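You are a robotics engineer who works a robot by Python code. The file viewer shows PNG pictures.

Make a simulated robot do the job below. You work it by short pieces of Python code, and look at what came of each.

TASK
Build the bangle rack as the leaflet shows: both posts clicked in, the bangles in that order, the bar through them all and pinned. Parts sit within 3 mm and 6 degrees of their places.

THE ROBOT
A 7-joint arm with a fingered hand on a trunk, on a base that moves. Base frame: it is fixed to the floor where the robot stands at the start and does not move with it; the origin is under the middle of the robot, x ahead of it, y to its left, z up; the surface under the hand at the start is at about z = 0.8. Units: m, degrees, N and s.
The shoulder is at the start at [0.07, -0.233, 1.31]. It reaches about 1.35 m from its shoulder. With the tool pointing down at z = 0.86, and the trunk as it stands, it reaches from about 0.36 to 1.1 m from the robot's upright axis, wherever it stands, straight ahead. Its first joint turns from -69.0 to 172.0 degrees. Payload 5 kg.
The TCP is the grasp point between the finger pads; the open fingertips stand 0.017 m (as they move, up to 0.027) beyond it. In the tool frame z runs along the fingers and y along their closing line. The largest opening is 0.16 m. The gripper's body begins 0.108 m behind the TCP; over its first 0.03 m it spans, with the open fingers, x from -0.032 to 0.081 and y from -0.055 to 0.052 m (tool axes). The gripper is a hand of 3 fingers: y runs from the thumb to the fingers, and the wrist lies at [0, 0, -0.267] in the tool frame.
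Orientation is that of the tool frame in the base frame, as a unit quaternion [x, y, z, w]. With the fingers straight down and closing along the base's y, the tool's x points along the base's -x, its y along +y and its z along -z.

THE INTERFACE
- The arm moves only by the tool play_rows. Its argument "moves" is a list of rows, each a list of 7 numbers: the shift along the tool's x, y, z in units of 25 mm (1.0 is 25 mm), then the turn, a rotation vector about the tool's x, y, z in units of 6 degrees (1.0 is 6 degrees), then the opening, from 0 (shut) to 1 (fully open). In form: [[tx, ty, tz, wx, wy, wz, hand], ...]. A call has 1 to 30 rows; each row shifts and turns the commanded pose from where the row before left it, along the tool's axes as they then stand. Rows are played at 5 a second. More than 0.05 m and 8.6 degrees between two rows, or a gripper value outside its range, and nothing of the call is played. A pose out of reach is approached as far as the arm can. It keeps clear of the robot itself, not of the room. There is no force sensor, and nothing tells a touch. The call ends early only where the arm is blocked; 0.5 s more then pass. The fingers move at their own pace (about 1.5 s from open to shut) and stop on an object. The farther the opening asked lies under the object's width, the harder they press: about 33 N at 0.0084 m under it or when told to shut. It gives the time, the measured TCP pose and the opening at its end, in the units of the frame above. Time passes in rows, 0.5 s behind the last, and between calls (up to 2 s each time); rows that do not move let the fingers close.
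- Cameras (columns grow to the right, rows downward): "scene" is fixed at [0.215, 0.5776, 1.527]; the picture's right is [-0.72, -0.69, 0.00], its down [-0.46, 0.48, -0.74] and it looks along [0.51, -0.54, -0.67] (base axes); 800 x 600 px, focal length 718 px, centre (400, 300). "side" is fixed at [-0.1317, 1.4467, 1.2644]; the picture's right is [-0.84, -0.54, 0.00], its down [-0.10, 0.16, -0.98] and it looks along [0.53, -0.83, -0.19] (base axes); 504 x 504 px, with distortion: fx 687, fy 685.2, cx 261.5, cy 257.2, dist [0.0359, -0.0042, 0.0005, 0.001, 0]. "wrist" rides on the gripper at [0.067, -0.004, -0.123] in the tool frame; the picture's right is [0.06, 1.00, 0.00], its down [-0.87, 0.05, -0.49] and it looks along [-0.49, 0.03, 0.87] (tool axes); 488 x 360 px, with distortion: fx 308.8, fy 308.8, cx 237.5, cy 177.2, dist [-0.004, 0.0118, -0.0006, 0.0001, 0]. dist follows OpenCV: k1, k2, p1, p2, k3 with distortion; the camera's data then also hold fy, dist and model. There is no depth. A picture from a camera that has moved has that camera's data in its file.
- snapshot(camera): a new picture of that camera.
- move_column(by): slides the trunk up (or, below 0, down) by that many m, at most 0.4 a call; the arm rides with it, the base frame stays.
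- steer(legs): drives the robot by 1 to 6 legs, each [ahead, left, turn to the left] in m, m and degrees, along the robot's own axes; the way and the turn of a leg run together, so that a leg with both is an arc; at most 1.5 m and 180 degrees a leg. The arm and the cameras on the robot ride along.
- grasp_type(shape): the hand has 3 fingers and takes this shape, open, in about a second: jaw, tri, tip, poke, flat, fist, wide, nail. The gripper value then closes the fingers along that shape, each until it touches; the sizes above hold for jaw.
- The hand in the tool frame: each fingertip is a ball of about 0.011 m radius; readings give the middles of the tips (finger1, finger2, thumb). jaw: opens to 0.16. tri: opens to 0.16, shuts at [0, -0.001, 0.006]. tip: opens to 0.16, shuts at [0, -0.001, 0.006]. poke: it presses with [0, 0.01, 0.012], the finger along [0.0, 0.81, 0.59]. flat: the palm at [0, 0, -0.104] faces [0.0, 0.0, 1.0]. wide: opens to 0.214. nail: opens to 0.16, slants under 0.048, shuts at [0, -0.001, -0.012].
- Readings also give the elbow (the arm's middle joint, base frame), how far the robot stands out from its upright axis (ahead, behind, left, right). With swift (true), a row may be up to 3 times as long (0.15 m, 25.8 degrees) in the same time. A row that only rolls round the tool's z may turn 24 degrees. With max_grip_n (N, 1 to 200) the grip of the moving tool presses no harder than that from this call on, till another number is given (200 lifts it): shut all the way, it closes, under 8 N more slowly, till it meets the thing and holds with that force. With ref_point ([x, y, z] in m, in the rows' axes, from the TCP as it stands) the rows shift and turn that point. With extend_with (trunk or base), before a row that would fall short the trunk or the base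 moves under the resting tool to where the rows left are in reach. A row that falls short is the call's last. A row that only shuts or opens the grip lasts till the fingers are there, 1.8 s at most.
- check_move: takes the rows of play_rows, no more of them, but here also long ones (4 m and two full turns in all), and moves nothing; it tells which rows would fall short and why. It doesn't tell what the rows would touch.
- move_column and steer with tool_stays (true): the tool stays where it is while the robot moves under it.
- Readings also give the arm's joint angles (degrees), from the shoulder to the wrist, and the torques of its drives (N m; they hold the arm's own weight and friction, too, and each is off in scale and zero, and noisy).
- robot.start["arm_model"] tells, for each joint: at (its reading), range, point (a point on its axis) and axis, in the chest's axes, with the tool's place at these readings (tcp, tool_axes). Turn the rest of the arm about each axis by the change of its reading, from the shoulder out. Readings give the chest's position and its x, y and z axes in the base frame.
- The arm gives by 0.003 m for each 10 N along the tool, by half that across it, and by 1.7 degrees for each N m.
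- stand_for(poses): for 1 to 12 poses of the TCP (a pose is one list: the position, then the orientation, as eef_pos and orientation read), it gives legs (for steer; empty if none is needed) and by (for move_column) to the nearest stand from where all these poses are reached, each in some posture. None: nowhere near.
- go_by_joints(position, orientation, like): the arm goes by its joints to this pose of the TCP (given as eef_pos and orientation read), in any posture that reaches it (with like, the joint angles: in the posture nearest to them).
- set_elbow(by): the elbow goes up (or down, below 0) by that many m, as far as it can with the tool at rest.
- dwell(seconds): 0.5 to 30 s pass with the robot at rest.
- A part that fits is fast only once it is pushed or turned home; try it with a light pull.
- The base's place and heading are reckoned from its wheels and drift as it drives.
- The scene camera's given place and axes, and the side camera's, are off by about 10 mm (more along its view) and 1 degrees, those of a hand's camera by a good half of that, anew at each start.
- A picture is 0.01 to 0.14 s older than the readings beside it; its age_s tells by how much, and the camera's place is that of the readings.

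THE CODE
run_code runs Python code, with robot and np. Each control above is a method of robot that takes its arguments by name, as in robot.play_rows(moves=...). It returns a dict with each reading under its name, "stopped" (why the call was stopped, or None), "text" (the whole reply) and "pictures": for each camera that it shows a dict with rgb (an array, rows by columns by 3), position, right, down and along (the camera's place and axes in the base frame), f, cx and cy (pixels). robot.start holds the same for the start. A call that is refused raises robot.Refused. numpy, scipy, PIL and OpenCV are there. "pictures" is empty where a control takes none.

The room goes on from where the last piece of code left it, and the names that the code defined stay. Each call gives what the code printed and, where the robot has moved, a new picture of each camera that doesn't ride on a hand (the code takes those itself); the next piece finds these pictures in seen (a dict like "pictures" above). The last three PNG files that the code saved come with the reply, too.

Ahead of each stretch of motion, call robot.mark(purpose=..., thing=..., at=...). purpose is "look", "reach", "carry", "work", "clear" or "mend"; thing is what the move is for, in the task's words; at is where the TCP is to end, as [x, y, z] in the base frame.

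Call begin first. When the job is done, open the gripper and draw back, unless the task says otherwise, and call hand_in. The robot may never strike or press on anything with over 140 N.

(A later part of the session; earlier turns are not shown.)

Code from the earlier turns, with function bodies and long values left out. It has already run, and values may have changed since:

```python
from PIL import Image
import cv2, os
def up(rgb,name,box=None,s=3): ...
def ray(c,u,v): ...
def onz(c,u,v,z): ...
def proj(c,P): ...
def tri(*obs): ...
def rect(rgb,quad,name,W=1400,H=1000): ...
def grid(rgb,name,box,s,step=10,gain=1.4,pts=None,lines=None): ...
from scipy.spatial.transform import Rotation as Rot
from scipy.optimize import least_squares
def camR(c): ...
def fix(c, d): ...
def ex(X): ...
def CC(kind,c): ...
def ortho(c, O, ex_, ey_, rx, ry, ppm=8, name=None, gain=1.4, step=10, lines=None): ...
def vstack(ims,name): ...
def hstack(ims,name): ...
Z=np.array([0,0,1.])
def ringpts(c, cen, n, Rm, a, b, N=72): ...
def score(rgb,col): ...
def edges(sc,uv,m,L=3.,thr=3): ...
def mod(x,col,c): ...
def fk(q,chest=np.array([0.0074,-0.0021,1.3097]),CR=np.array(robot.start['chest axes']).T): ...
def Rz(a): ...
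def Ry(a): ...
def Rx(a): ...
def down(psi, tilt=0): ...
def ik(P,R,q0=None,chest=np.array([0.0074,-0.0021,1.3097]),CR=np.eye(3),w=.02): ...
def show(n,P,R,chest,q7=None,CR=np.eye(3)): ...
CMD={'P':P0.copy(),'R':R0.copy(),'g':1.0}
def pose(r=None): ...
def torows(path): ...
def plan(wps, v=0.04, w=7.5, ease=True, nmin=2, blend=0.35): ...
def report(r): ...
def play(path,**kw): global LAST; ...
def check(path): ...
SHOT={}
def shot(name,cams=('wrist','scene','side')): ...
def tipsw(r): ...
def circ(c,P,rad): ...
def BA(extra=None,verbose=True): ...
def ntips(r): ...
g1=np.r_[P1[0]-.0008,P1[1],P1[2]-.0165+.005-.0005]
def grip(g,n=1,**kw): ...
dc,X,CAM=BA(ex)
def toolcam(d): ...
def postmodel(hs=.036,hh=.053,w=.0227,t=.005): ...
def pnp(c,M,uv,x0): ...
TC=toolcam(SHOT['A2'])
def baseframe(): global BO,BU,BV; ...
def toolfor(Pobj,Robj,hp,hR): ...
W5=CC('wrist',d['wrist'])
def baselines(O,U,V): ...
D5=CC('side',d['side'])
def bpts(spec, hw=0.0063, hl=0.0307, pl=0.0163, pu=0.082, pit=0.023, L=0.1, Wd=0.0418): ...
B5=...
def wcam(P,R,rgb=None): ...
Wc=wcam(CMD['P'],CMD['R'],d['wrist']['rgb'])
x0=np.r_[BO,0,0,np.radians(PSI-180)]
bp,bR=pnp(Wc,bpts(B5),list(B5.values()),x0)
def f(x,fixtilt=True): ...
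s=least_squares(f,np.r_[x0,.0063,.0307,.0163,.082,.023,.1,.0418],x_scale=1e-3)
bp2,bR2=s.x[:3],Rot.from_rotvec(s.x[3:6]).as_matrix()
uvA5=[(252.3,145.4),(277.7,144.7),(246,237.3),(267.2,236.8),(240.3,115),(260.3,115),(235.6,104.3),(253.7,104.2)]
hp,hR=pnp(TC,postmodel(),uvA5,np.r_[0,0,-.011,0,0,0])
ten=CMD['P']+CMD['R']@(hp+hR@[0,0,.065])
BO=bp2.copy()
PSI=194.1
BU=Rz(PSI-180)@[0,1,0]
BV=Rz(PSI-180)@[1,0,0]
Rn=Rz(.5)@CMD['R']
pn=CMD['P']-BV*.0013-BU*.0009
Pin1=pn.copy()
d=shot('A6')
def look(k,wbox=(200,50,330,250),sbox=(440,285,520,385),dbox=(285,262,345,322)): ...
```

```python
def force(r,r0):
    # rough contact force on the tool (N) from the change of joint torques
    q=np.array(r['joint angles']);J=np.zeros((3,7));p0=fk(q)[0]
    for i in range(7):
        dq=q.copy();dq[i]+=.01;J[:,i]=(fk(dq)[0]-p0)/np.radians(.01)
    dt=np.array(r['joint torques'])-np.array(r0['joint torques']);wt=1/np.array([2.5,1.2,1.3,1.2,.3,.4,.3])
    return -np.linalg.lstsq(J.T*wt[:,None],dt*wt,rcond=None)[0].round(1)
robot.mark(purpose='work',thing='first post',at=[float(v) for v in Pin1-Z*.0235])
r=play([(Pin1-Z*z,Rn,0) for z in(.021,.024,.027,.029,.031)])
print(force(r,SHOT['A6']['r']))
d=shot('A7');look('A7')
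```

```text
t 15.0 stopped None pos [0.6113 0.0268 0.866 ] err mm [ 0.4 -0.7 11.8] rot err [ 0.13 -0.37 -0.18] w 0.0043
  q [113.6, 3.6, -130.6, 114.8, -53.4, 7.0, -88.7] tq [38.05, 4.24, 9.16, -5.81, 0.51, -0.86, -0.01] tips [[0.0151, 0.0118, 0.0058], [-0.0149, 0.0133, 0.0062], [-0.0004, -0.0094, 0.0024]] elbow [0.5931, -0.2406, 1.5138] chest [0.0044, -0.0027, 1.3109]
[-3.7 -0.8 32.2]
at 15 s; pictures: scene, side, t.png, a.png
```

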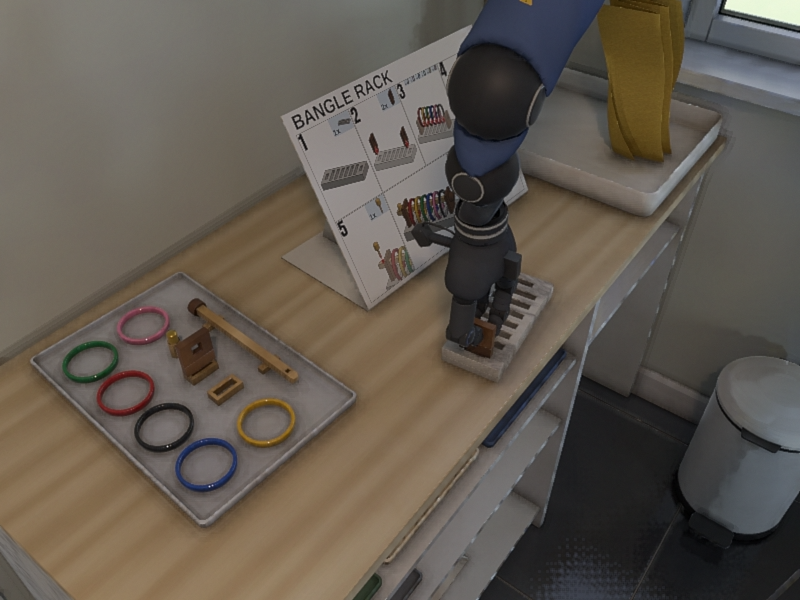

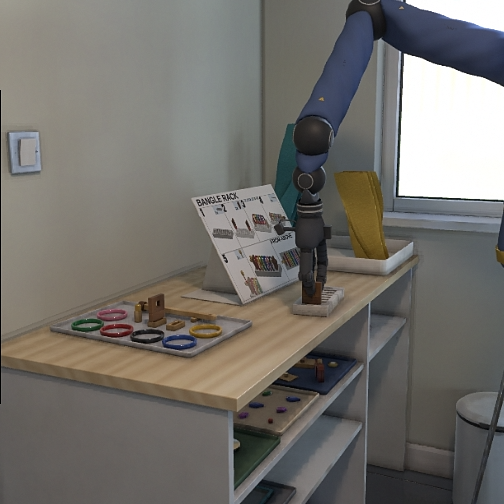

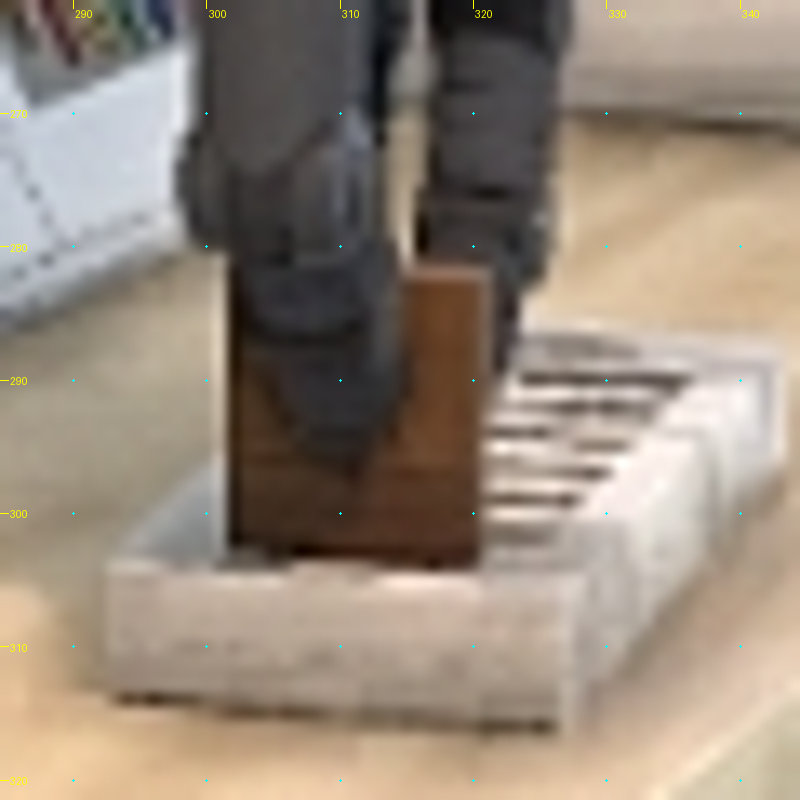

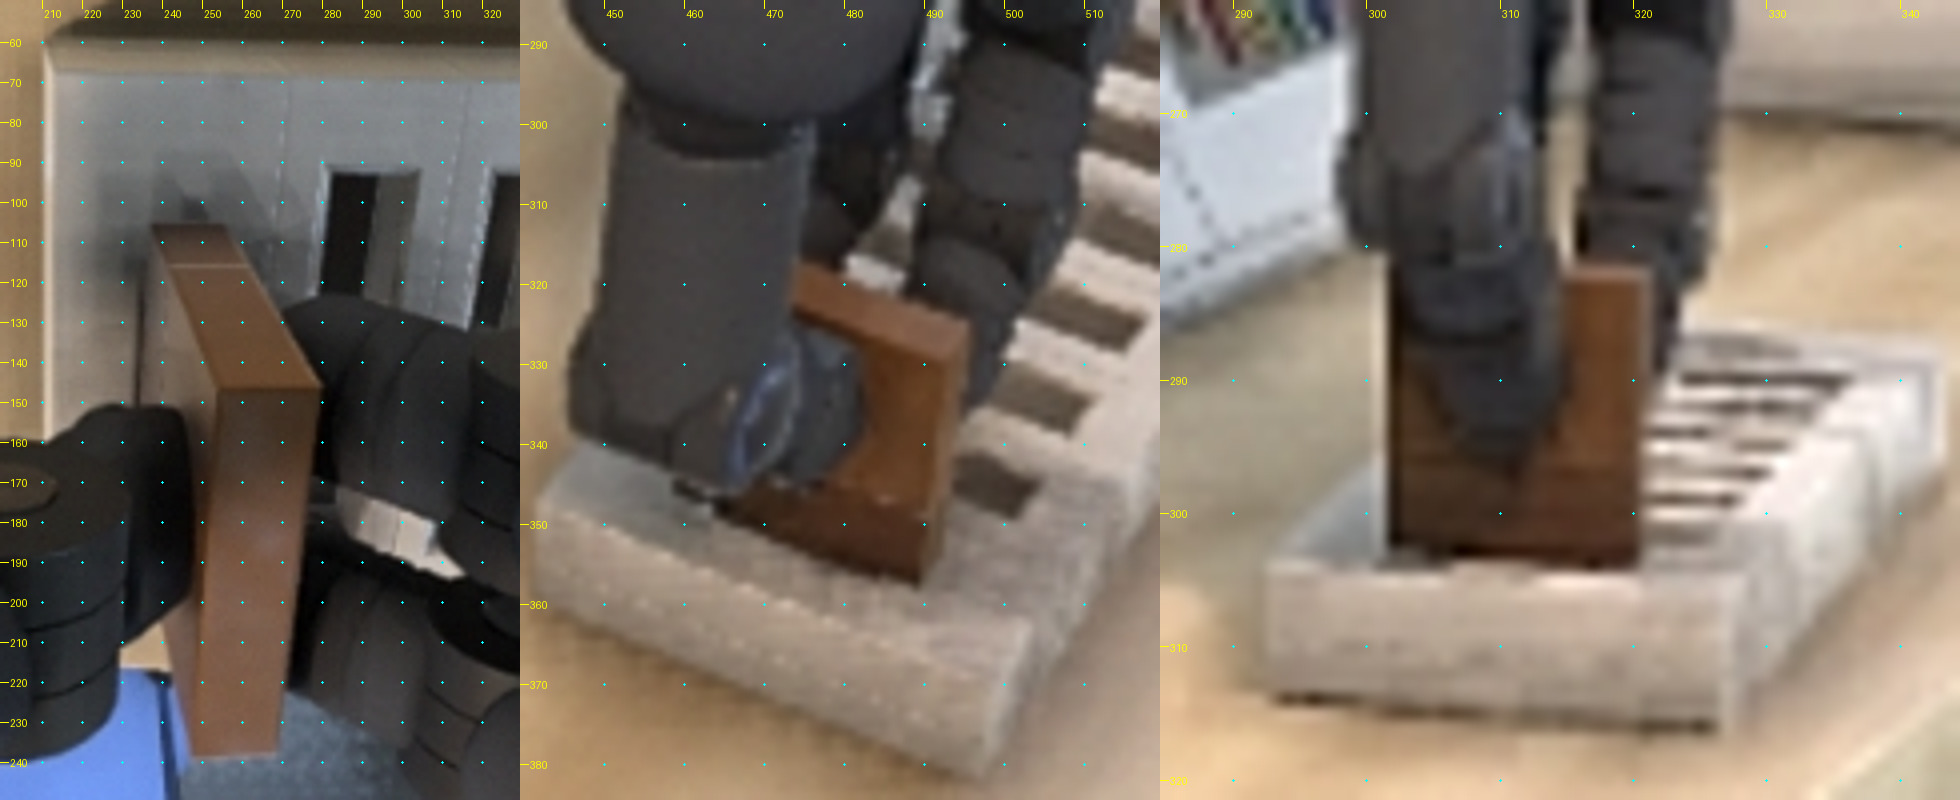

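```python
SB=np.mean([X[n] for n in['bA','bB','bC','bD']],0);SU=Rz(13.73)@[0,1,0];SV=Rz(13.73)@[1,0,0]
def boxlines(O,ax,lo,hi):
    import itertools
    L=[]
    for i in range(3):
        j,k=[a for a in range(3) if a!=i]
        for a,b in itertools.product((lo[j],hi[j]),(lo[k],hi[k])):
            L.append(np.array([O+ax[i]*t+ax[j]*a+ax[k]*b for t in(lo[i],hi[i])]))
    return L
def postlines(O,U,V,u): return boxlines(O,[V,U,Z],[-.0227,u-.005,0],[.0227,u+.005,.053])
d=SHOT['A7'];S7=CC('scene',d['scene']);D7=CC('side',d['side'])
grid(S7['rgb'],'/tmp/1.png',(445,305,510,370),14,gain=1.6,lines=[proj(S7,l) for l in postlines(SB,SU,SV,.082)])
grid(D7['rgb'],'/tmp/2.png',(290,275,335,318),21,gain=1.6,lines=[proj(D7,l) for l in postlines(SB,SU,SV,.082)])
hstack([Image.open('/tmp/1.png'),Image.open('/tmp/2.png')],'a.png')
grid(d['wrist']['rgb'],'b.png',(205,55,350,190),9,gain=1.6,step=5)
```

```text
at 15 s; pictures: 2.png, a.png, b.png
```

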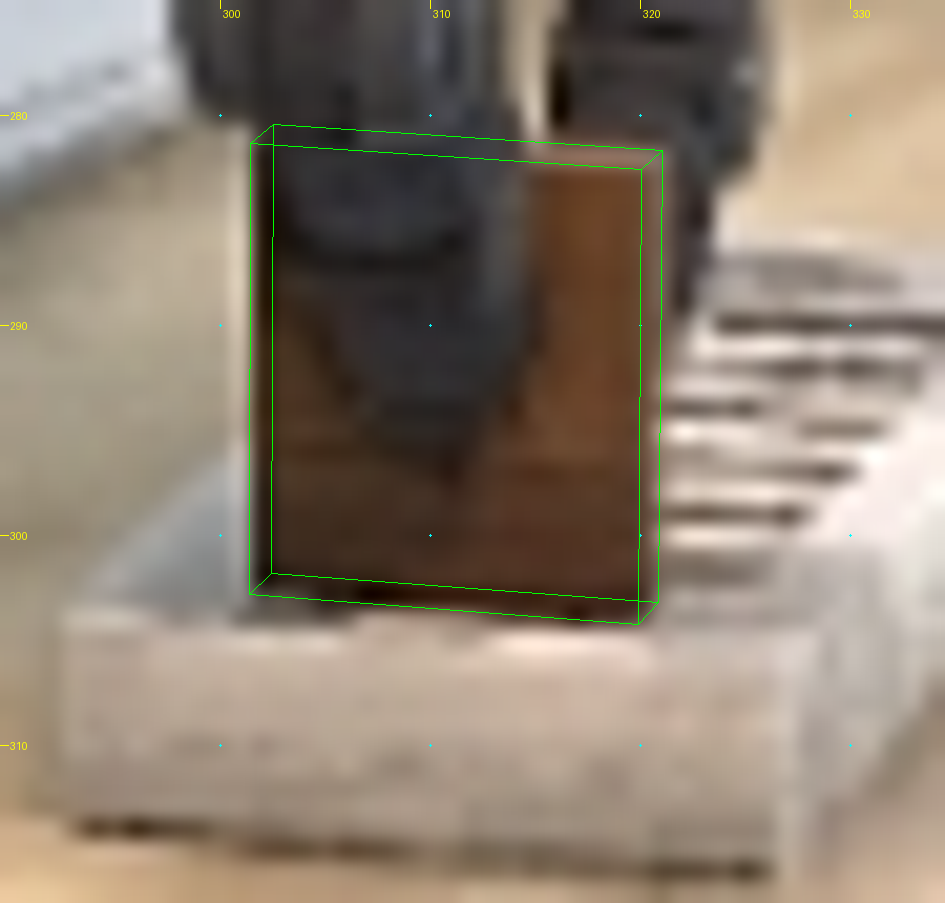

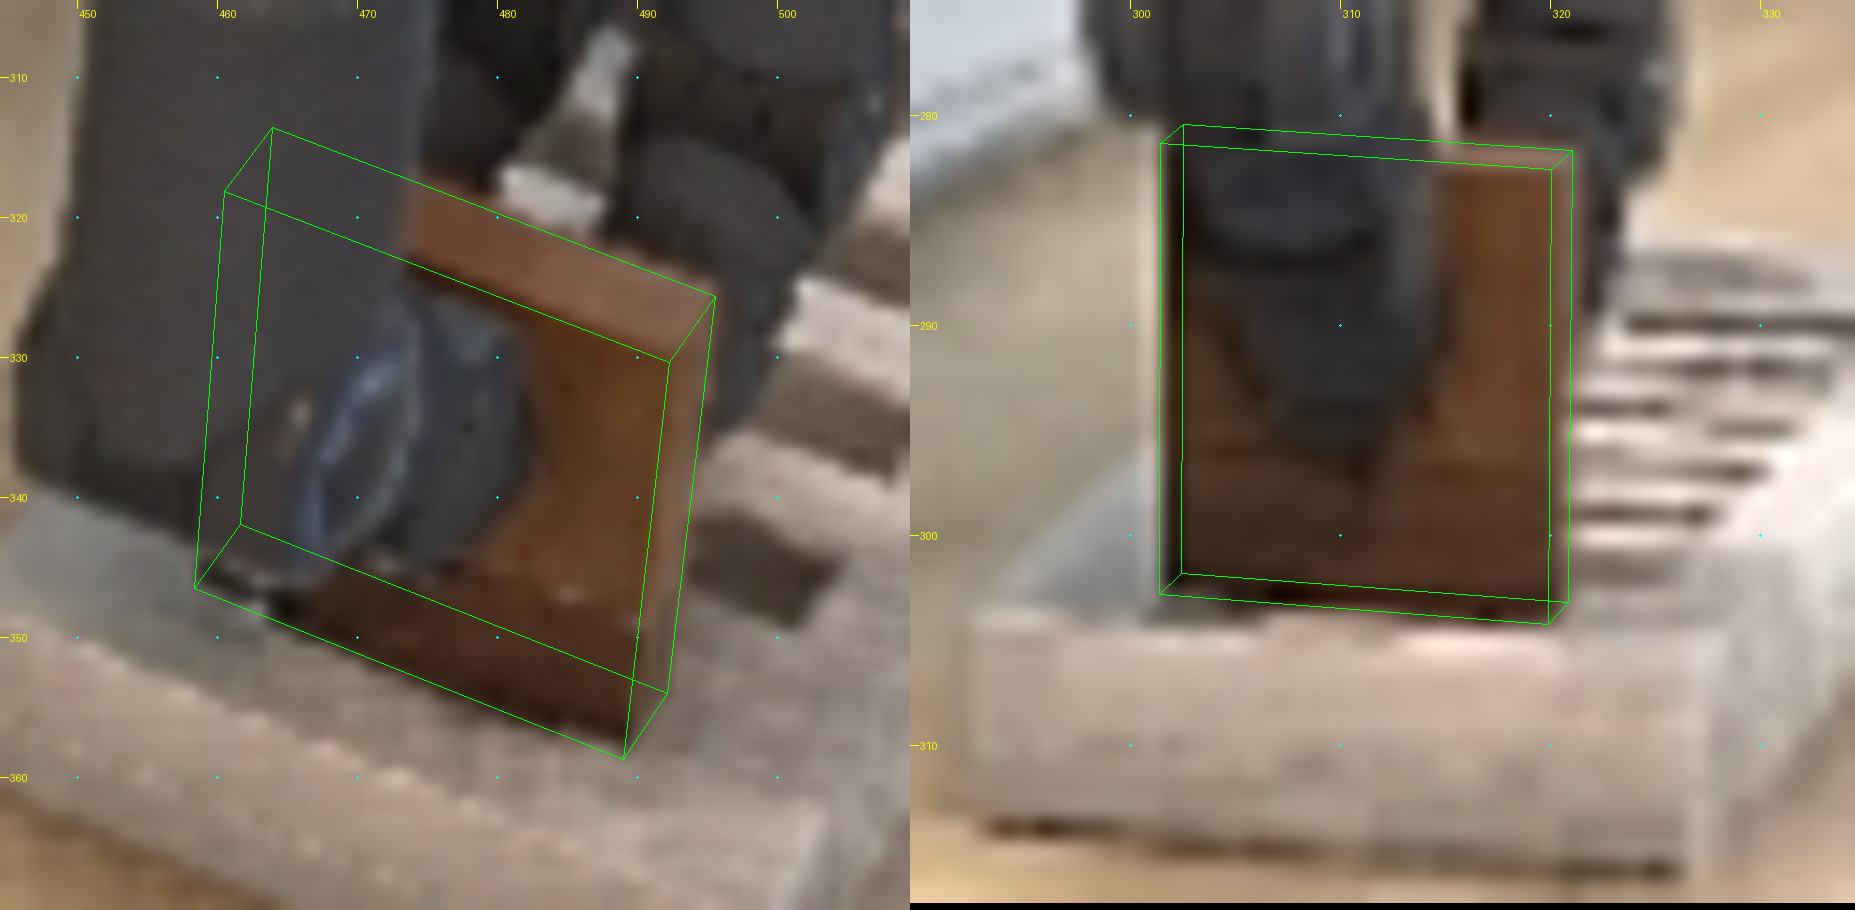

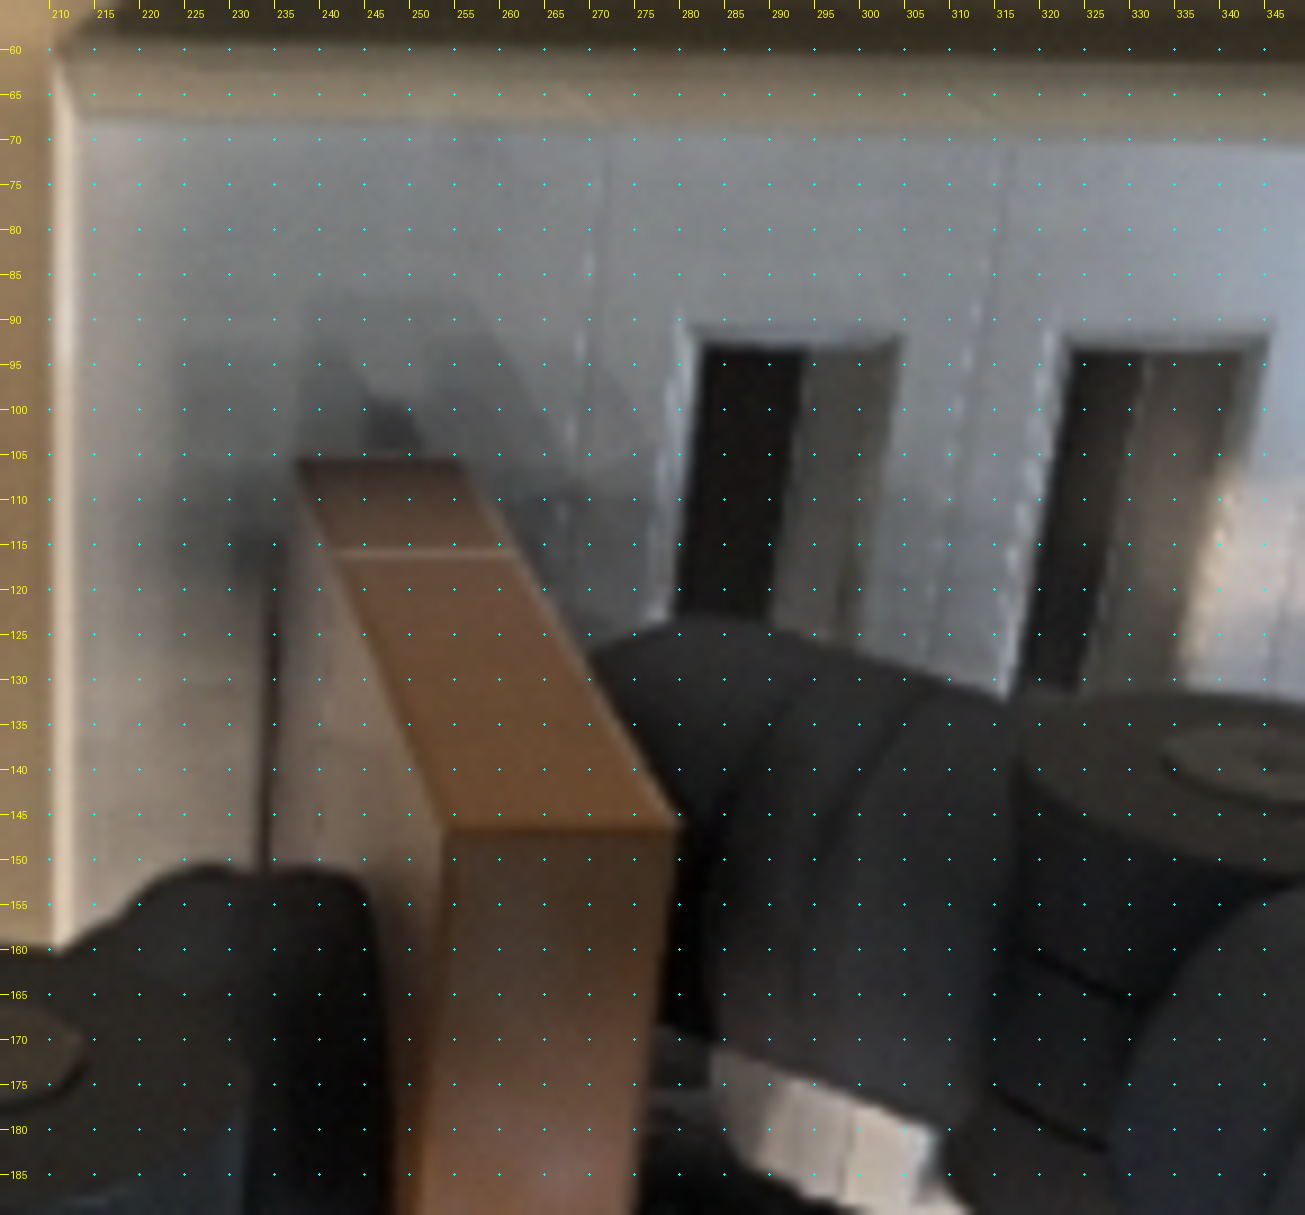

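```python
r=play([(Pin1-Z*z,Rn,0) for z in(.026,.021,.018,.0165)])
print(force(r,SHOT['A6']['r']))
d=shot('A8')
ims=[]
for k in('A6','A7','A8'):
    grid(SHOT[k]['wrist']['rgb'],'/tmp/1.png',(205,55,310,155),6,gain=1.6,step=10);a=Image.open('/tmp/1.png').copy()
    grid(SHOT[k]['scene']['rgb'],'/tmp/1.png',(438,310,508,385),9,gain=1.6,step=10);b=Image.open('/tmp/1.png').copy()
    vstack([a,b],'/tmp/1.png');ims.append(Image.open('/tmp/1.png').copy())
os.remove('/tmp/1.png');hstack(ims,'a.png')
```

```text
t 16.2 stopped None pos [0.6116 0.0279 0.8684] err mm [ 0.7  0.4 -0.3] rot err [ 0.12 -0.27 -0.31] w 0.002
  q [114.0, 3.9, -130.3, 115.3, -53.7, 7.2, -88.4] tq [53.44, 7.86, 17.49, -4.86, -1.07, 0.47, -0.17] tips [[0.0151, 0.0118, 0.0058], [-0.0149, 0.0133, 0.0062], [-0.0002, -0.0087, 0.0033]] elbow [0.5934, -0.2401, 1.5206] chest [0.0078, -0.0018, 1.3099]
[ 1.2  0.8 -0.5]
at 16 s; pictures: scene, side, a.png
```

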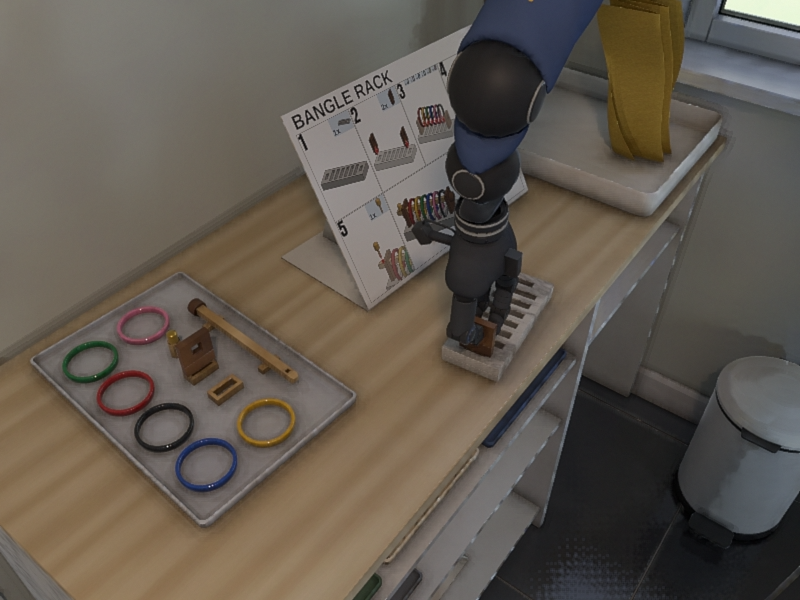

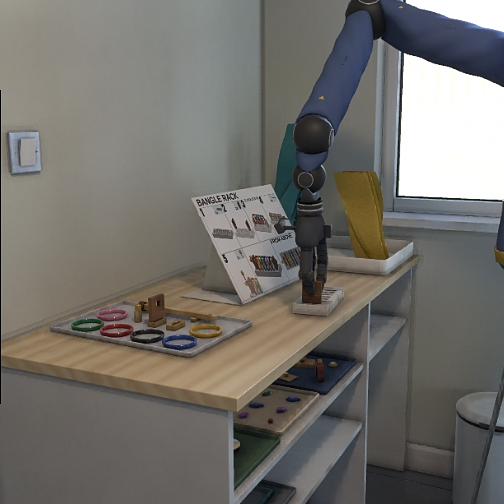

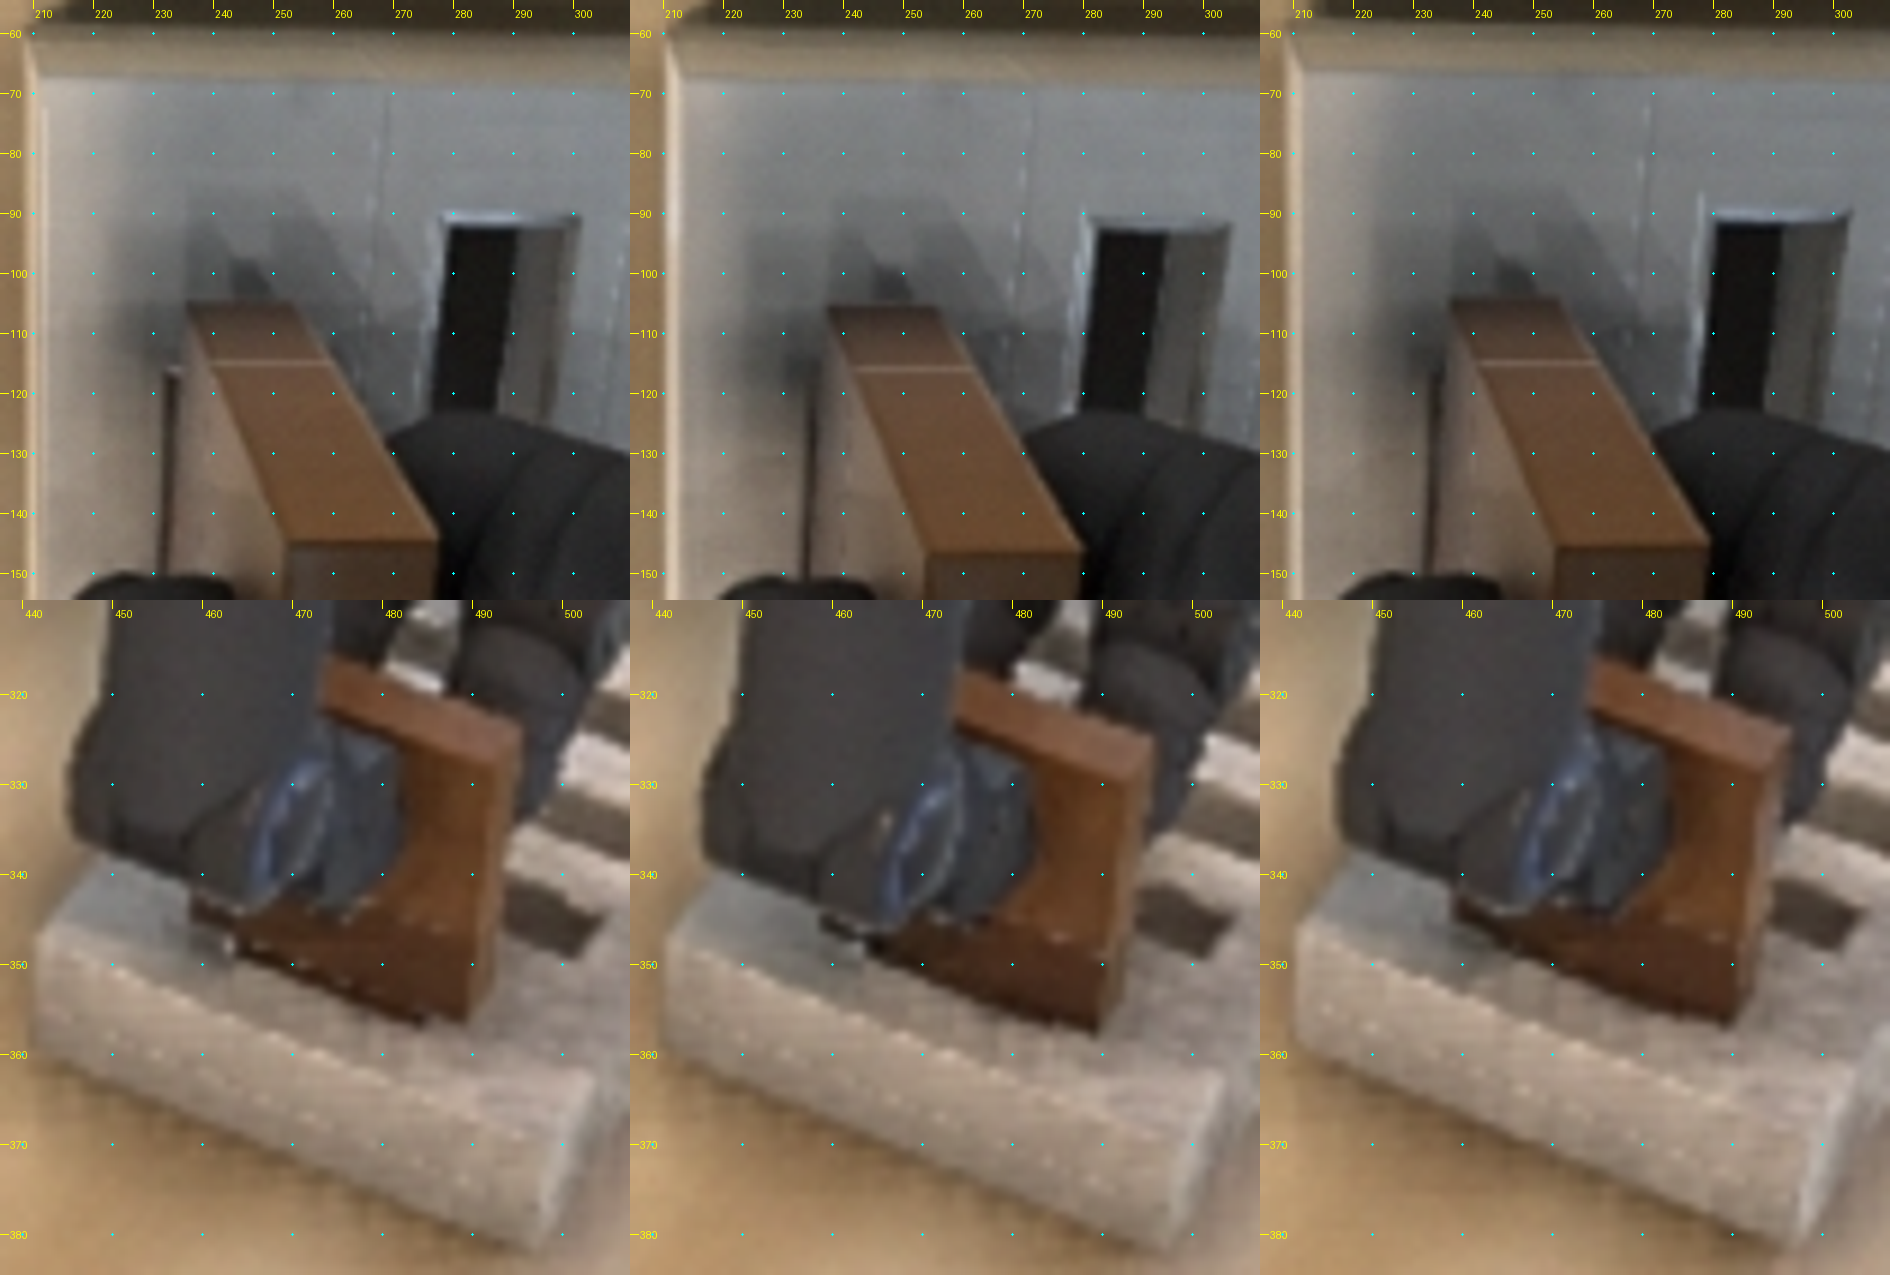

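```python
def shift(a,b,box):
    A=cv2.cvtColor(np.asarray(a).astype(np.uint8),cv2.COLOR_RGB2GRAY).astype(np.float32);B=cv2.cvtColor(np.asarray(b).astype(np.uint8),cv2.COLOR_RGB2GRAY).astype(np.float32)
    T=A[box[1]:box[3],box[0]:box[2]];M=np.float32([[1,0,box[0]],[0,1,box[1]]])
    cc,M=cv2.findTransformECC(T,B,M,cv2.MOTION_TRANSLATION,(3,100,1e-6),None,3)
    return (M[:,2]-box[:2]).round(2),round(cc,3)
for k in('A6','A7','A8'):
    print(k,'near corner',shift(SHOT['A4']['scene']['rgb'],SHOT[k]['scene']['rgb'],(485,362,510,388)),'far',shift(SHOT['A4']['scene']['rgb'],SHOT[k]['scene']['rgb'],(525,275,560,305)),'side',shift(SHOT['A4']['side']['rgb'],SHOT[k]['side']['rgb'],(286,306,335,321)),
      'post',shift(SHOT['A7']['scene']['rgb'],SHOT[k]['scene']['rgb'],(484,320,497,336)))
```

```text
A6 near corner (array([-0.01,  0.29]), 0.929) far (array([-0.09, -0.05]), 0.995) side (array([-0.43, -0.07]), 0.966) post (array([-0.19, -1.54]), 0.965)
A7 near corner (array([-0.03,  0.35]), 0.924) far (array([-0.03, -0.02]), 0.995) side (array([-0.43, -0.08]), 0.967) post (array([0.01, 0.05]), 0.989)
A8 near corner (array([0.14, 0.34]), 0.905) far (array([ 0.18, -0.21]), 0.992) side (array([-0.52,  0.26]), 0.96) post (array([ 0.58, -1.32]), 0.973)
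at 16 s; pictures: none, as the robot has not moved
```

```python
ims=[]
L=[proj(S7,l) for l in boxlines(SB,[SV,SU,Z],[-.0418,-.1,-.025],[.0418,.1,0])]
L2=[proj(D7,l) for l in boxlines(SB,[SV,SU,Z],[-.0418,-.1,-.025],[.0418,.1,0])]
def G(*a,**k):
    grid(a[0],'/tmp/1.png',*a[1:],**k);im=Image.open('/tmp/1.png').copy();os.remove('/tmp/1.png');return im
def V(ims):
    vstack(ims,'/tmp/1.png');im=Image.open('/tmp/1.png').copy();os.remove('/tmp/1.png');return im
hstack([V([G(SHOT[k]['scene']['rgb'],(435,335,515,390),11,gain=1.6,step=5,lines=L),G(SHOT[k]['side']['rgb'],(288,277,335,321),18.7,gain=1.6,step=5,lines=L2)]) for k in('A7','A8')],'a.png')
hstack([G(SHOT[k]['wrist']['rgb'],(205,55,350,135),6,gain=1.6,step=5) for k in('A7','A8')],'b.png')
```

```text
at 16 s; pictures: a.png, b.png
```

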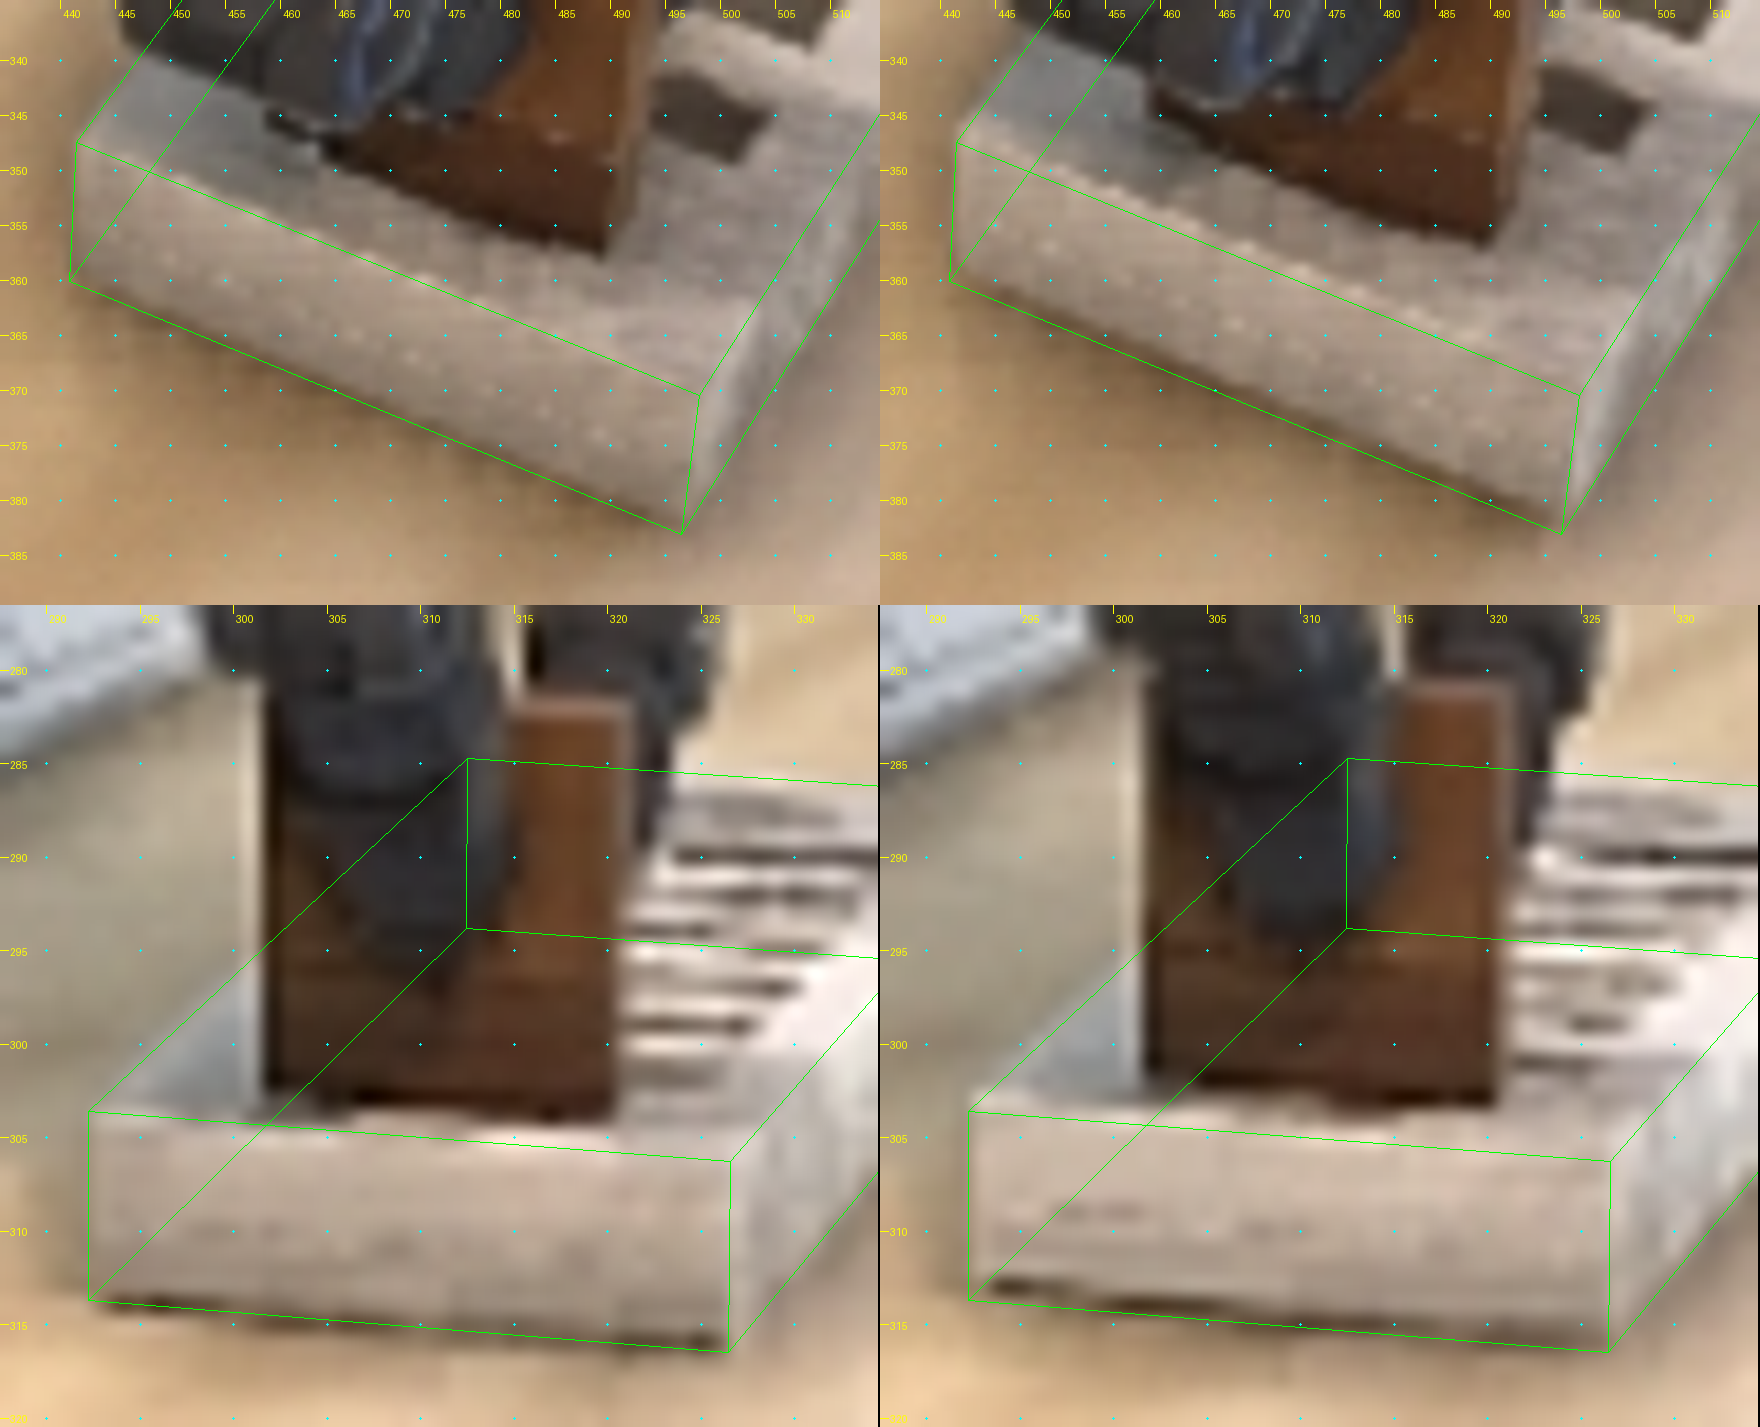

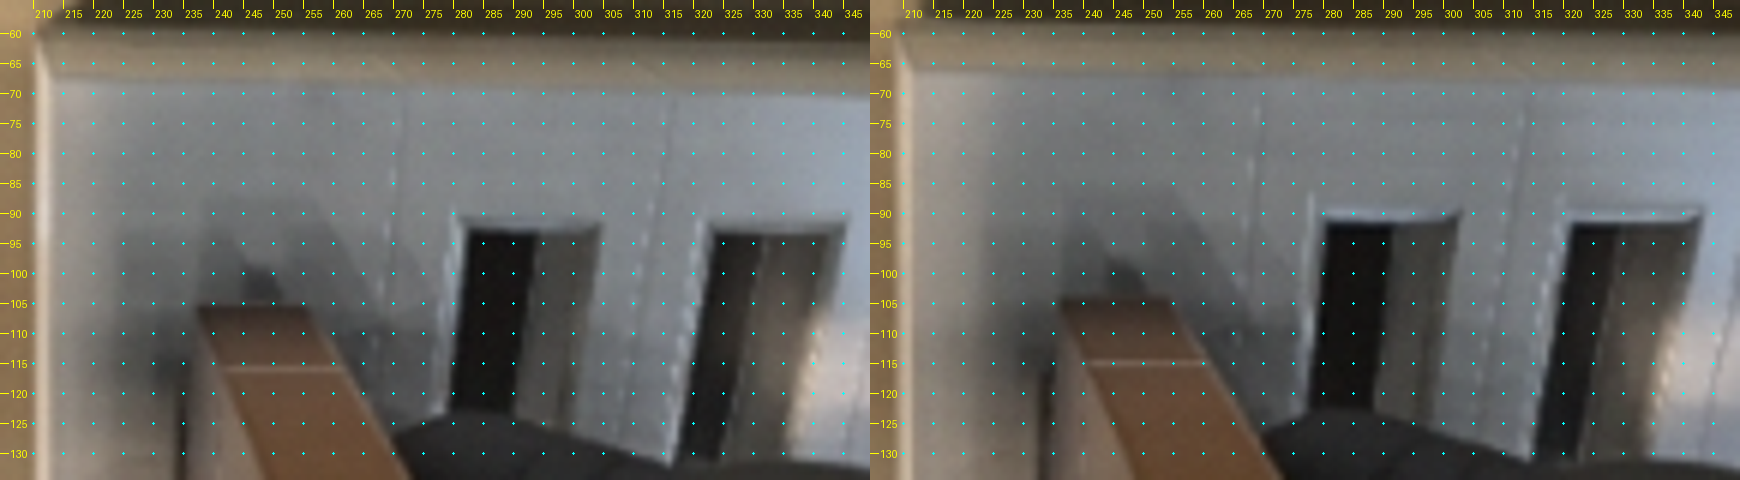

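```python
robot.mark(purpose='clear',thing='first post',at=[float(v) for v in Pin1+Z*.025])
pr=Pin1-Z*.0205
r=play([(pr,Rn,0),(pr,Rn,.15)])
P1=np.mean([X[n] for n in['p1a','p1b','p1c','p1d']],0);P2=np.mean([X[n] for n in['p2a','p2b','p2c','p2d']],0)
g2=g1+(P2-P1)*[1,1,0];print(g2)
robot.mark(purpose='reach',thing='second post',at=[float(v) for v in g2])
path=plan([(pr+Z*.05,Rn,.16),(pr+[.03,.03,.075],down(182),.16),(g2+[-.015,-.02,.075],down(98),.16),(g2+Z*.045,down(92.6),.15),(g2,down(92.6),.14)])
check(path)
r=play(path)
d=shot('B1');W2=wcam(CMD['P'],CMD['R'],d['wrist']['rgb'])
grid(W2['rgb'],'a.png',(100,40,380,280),5,gain=1.8,pts=proj(TC,postmodel()+[0,0,-.011]))
```

```text
t 17.7 stopped None pos [0.61   0.0281 0.8651] err mm [-0.9  0.6  0.4] rot err [ 0.12 -0.27 -0.31] w 0.0243
  q [113.8, 3.8, -130.3, 115.2, -53.6, 7.1, -88.5] tq [49.79, 5.71, 14.57, -5.16, -0.78, -0.07, 0.04] tips [[0.0149, 0.0224, 0.0068], [-0.0146, 0.0218, 0.0059], [0.0001, -0.0247, 0.0051]] elbow [0.5939, -0.242, 1.5149] chest [0.0073, -0.0018, 1.3099]
[0.8608 0.2985 0.8595]
19 every row is in reach
fingertips at the last pose, as now bent (base frame): [[0.84, 0.282, 0.855], [0.838, 0.312, 0.856], [0.885, 0.299, 0.857]]
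t 22.6 stopped None pos [0.8598 0.2986 0.8614] err mm [-1.   0.1  1.9] rot err [ 0.17 -0.16 -0.17] w 0.0237
  q [95.8, -17.9, -119.9, 49.6, -68.2, 24.0, -21.6] tq [62.07, 5.9, 14.98, -9.13, -0.38, 0.28, -0.09] tips [[0.0149, 0.0224, 0.0068], [-0.0146, 0.0218, 0.0059], [0.0001, -0.0247, 0.0051]] elbow [0.5957, -0.0281, 1.3449] chest [0.0069, 0.0001, 1.3109]
at 23 s; pictures: scene, side, a.png
```

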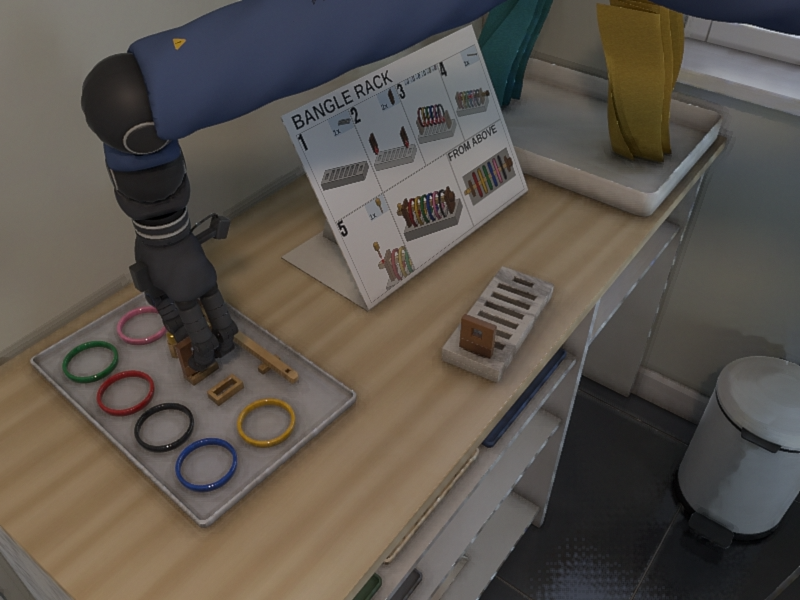

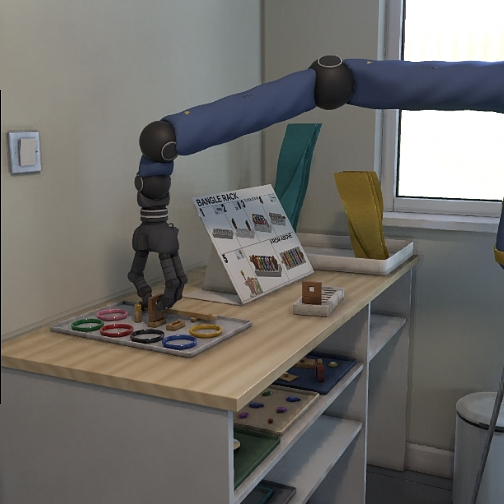

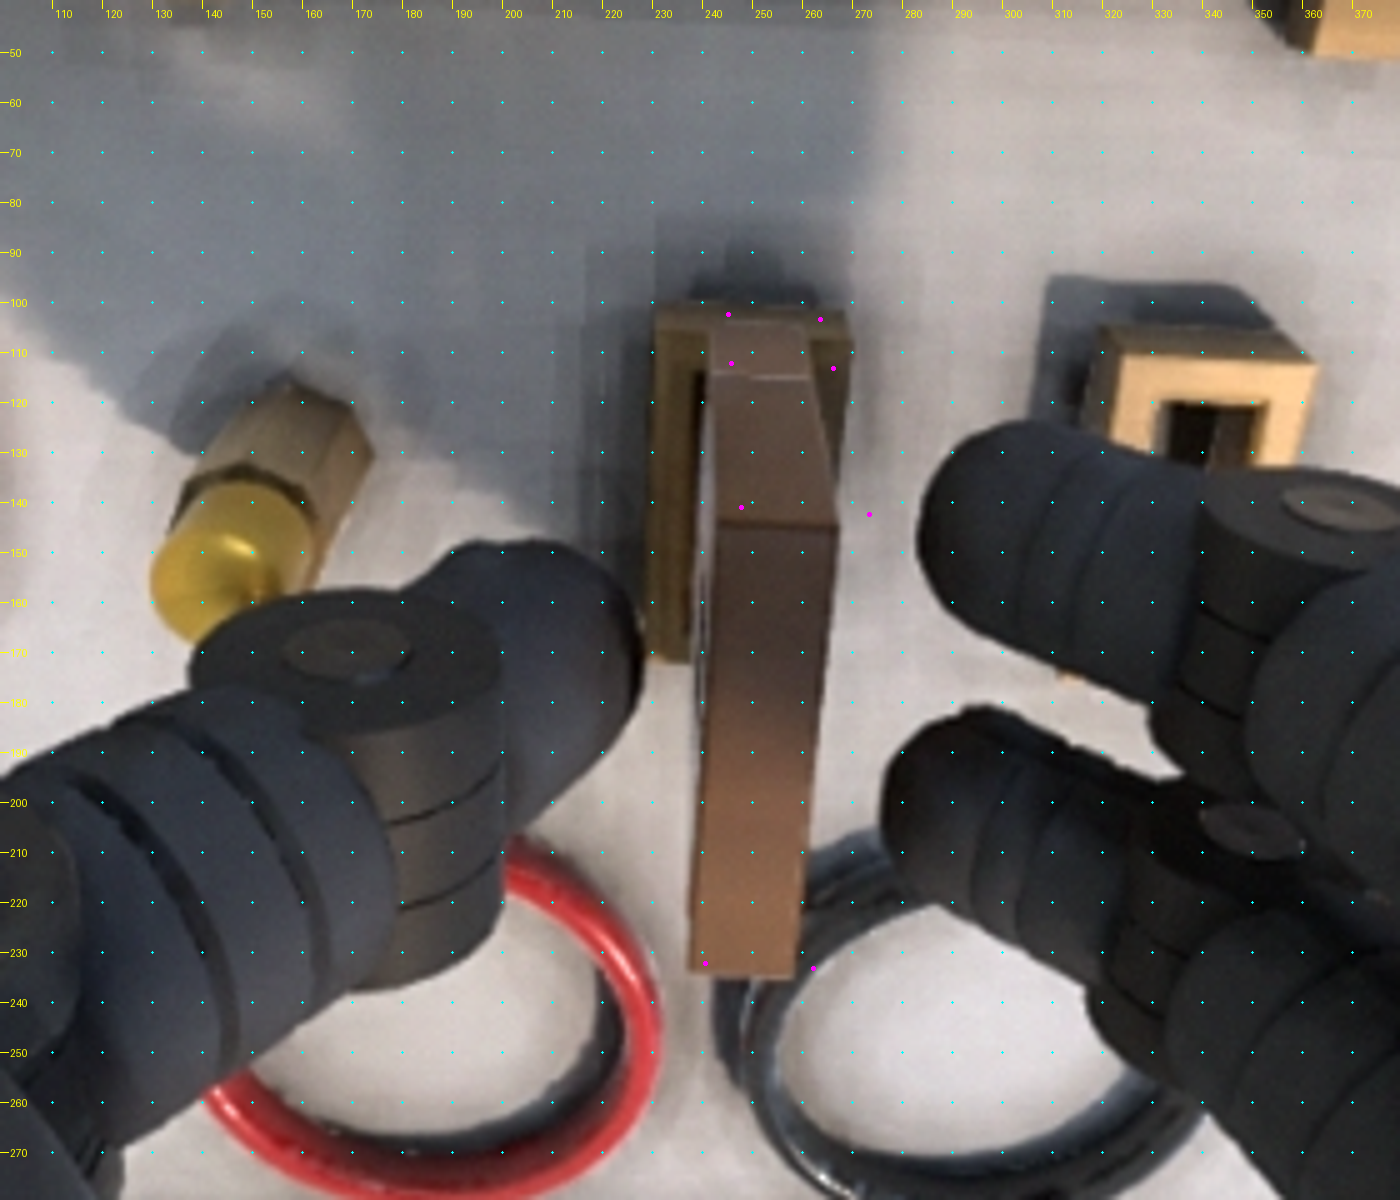

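```python
g2b=g2+[.0013,.0008,0]
r=play([(g2b,down(92.6),.11),(g2b,down(92.6),0.)],max_grip_n=30)
print(r['gripper_width'])
if r['gripper_width']>.012: r=grip(0.)
hp,hR=pnp(TC,postmodel(),uvA5,np.r_[0,0,-.011,0,0,0])
ph,Rh=toolfor(BO-BU*.082+Z*(.053+.023),down(PSI),hp,hR)
robot.mark(purpose='carry',thing='second post',at=[float(v) for v in ph-Z*.022])
path=plan([(g2b+Z*.028,down(92.6),0)],v=.012)[:-1]
keep=dict(CMD);CMD['P']=path[-1][0]
path+=plan([(g2b+[-.02,-.02,.075],down(100),0),([.72,.14,.96],down(140),0),(ph+[.005,.03,.04],Rz(-8)@Rh,0),(ph,Rh,0)])
CMD.update(keep);check(path)
r=play(path)
d=shot('B2');Wc=wcam(CMD['P'],CMD['R'],d['wrist']['rgb'])
grid(Wc['rgb'],'a.png',(0,40,300,250),6,gain=1.5,step=10)
look('B2',sbox=(480,235,560,335),dbox=(295,252,355,312));os.rename('a.png','b.png')
grid(Wc['rgb'],'a.png',(0,40,300,250),6,gain=1.5,step=10)
```

```text
t 24.1 stopped None pos [0.8609 0.2998 0.8625] err mm [-1.2  0.5  3. ] rot err [ 0.08  0.08 -0.17] w 0.0039
  q [95.7, -18.2, -120.1, 48.8, -68.3, 24.5, -22.0] tq [64.29, 5.76, 14.69, -12.17, 0.21, -0.78, -0.07] tips [[0.0148, 0.0115, 0.0062], [-0.0157, 0.0131, 0.006], [-0.0001, -0.012, 0.0036]] elbow [0.5921, -0.0255, 1.3432] chest [0.0069, 0.0002, 1.3109]
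0.0039
pos mm [ -0.2   2.  -13.5] rot [ 7.35 -0.   -0.86] rms 0.27
21 every row is in reach
fingertips at the last pose, as now bent (base frame): [[0.667, -0.141, 0.883], [0.638, -0.149, 0.883], [0.647, -0.121, 0.882]]
t 29.4 stopped None pos [ 0.649  -0.1325  0.8882] err mm [-1.4 -0.6  3.2] rot err [ 0.08 -0.02 -0.24] w 0.0031
  q [111.6, 24.0, -128.0, 118.5, -63.0, 2.3, -104.2] tq [51.34, -0.42, 19.61, -3.9, -1.02, -0.02, -0.22] tips [[0.0145, 0.0091, 0.0048], [-0.0151, 0.0098, 0.0052], [0.0004, -0.0093, 0.0029]] elbow [0.5696, -0.4365, 1.4856] chest [0.0058, -0.0043, 1.312]
at 29 s; pictures: scene, side, t.png, b.png, a.png
```

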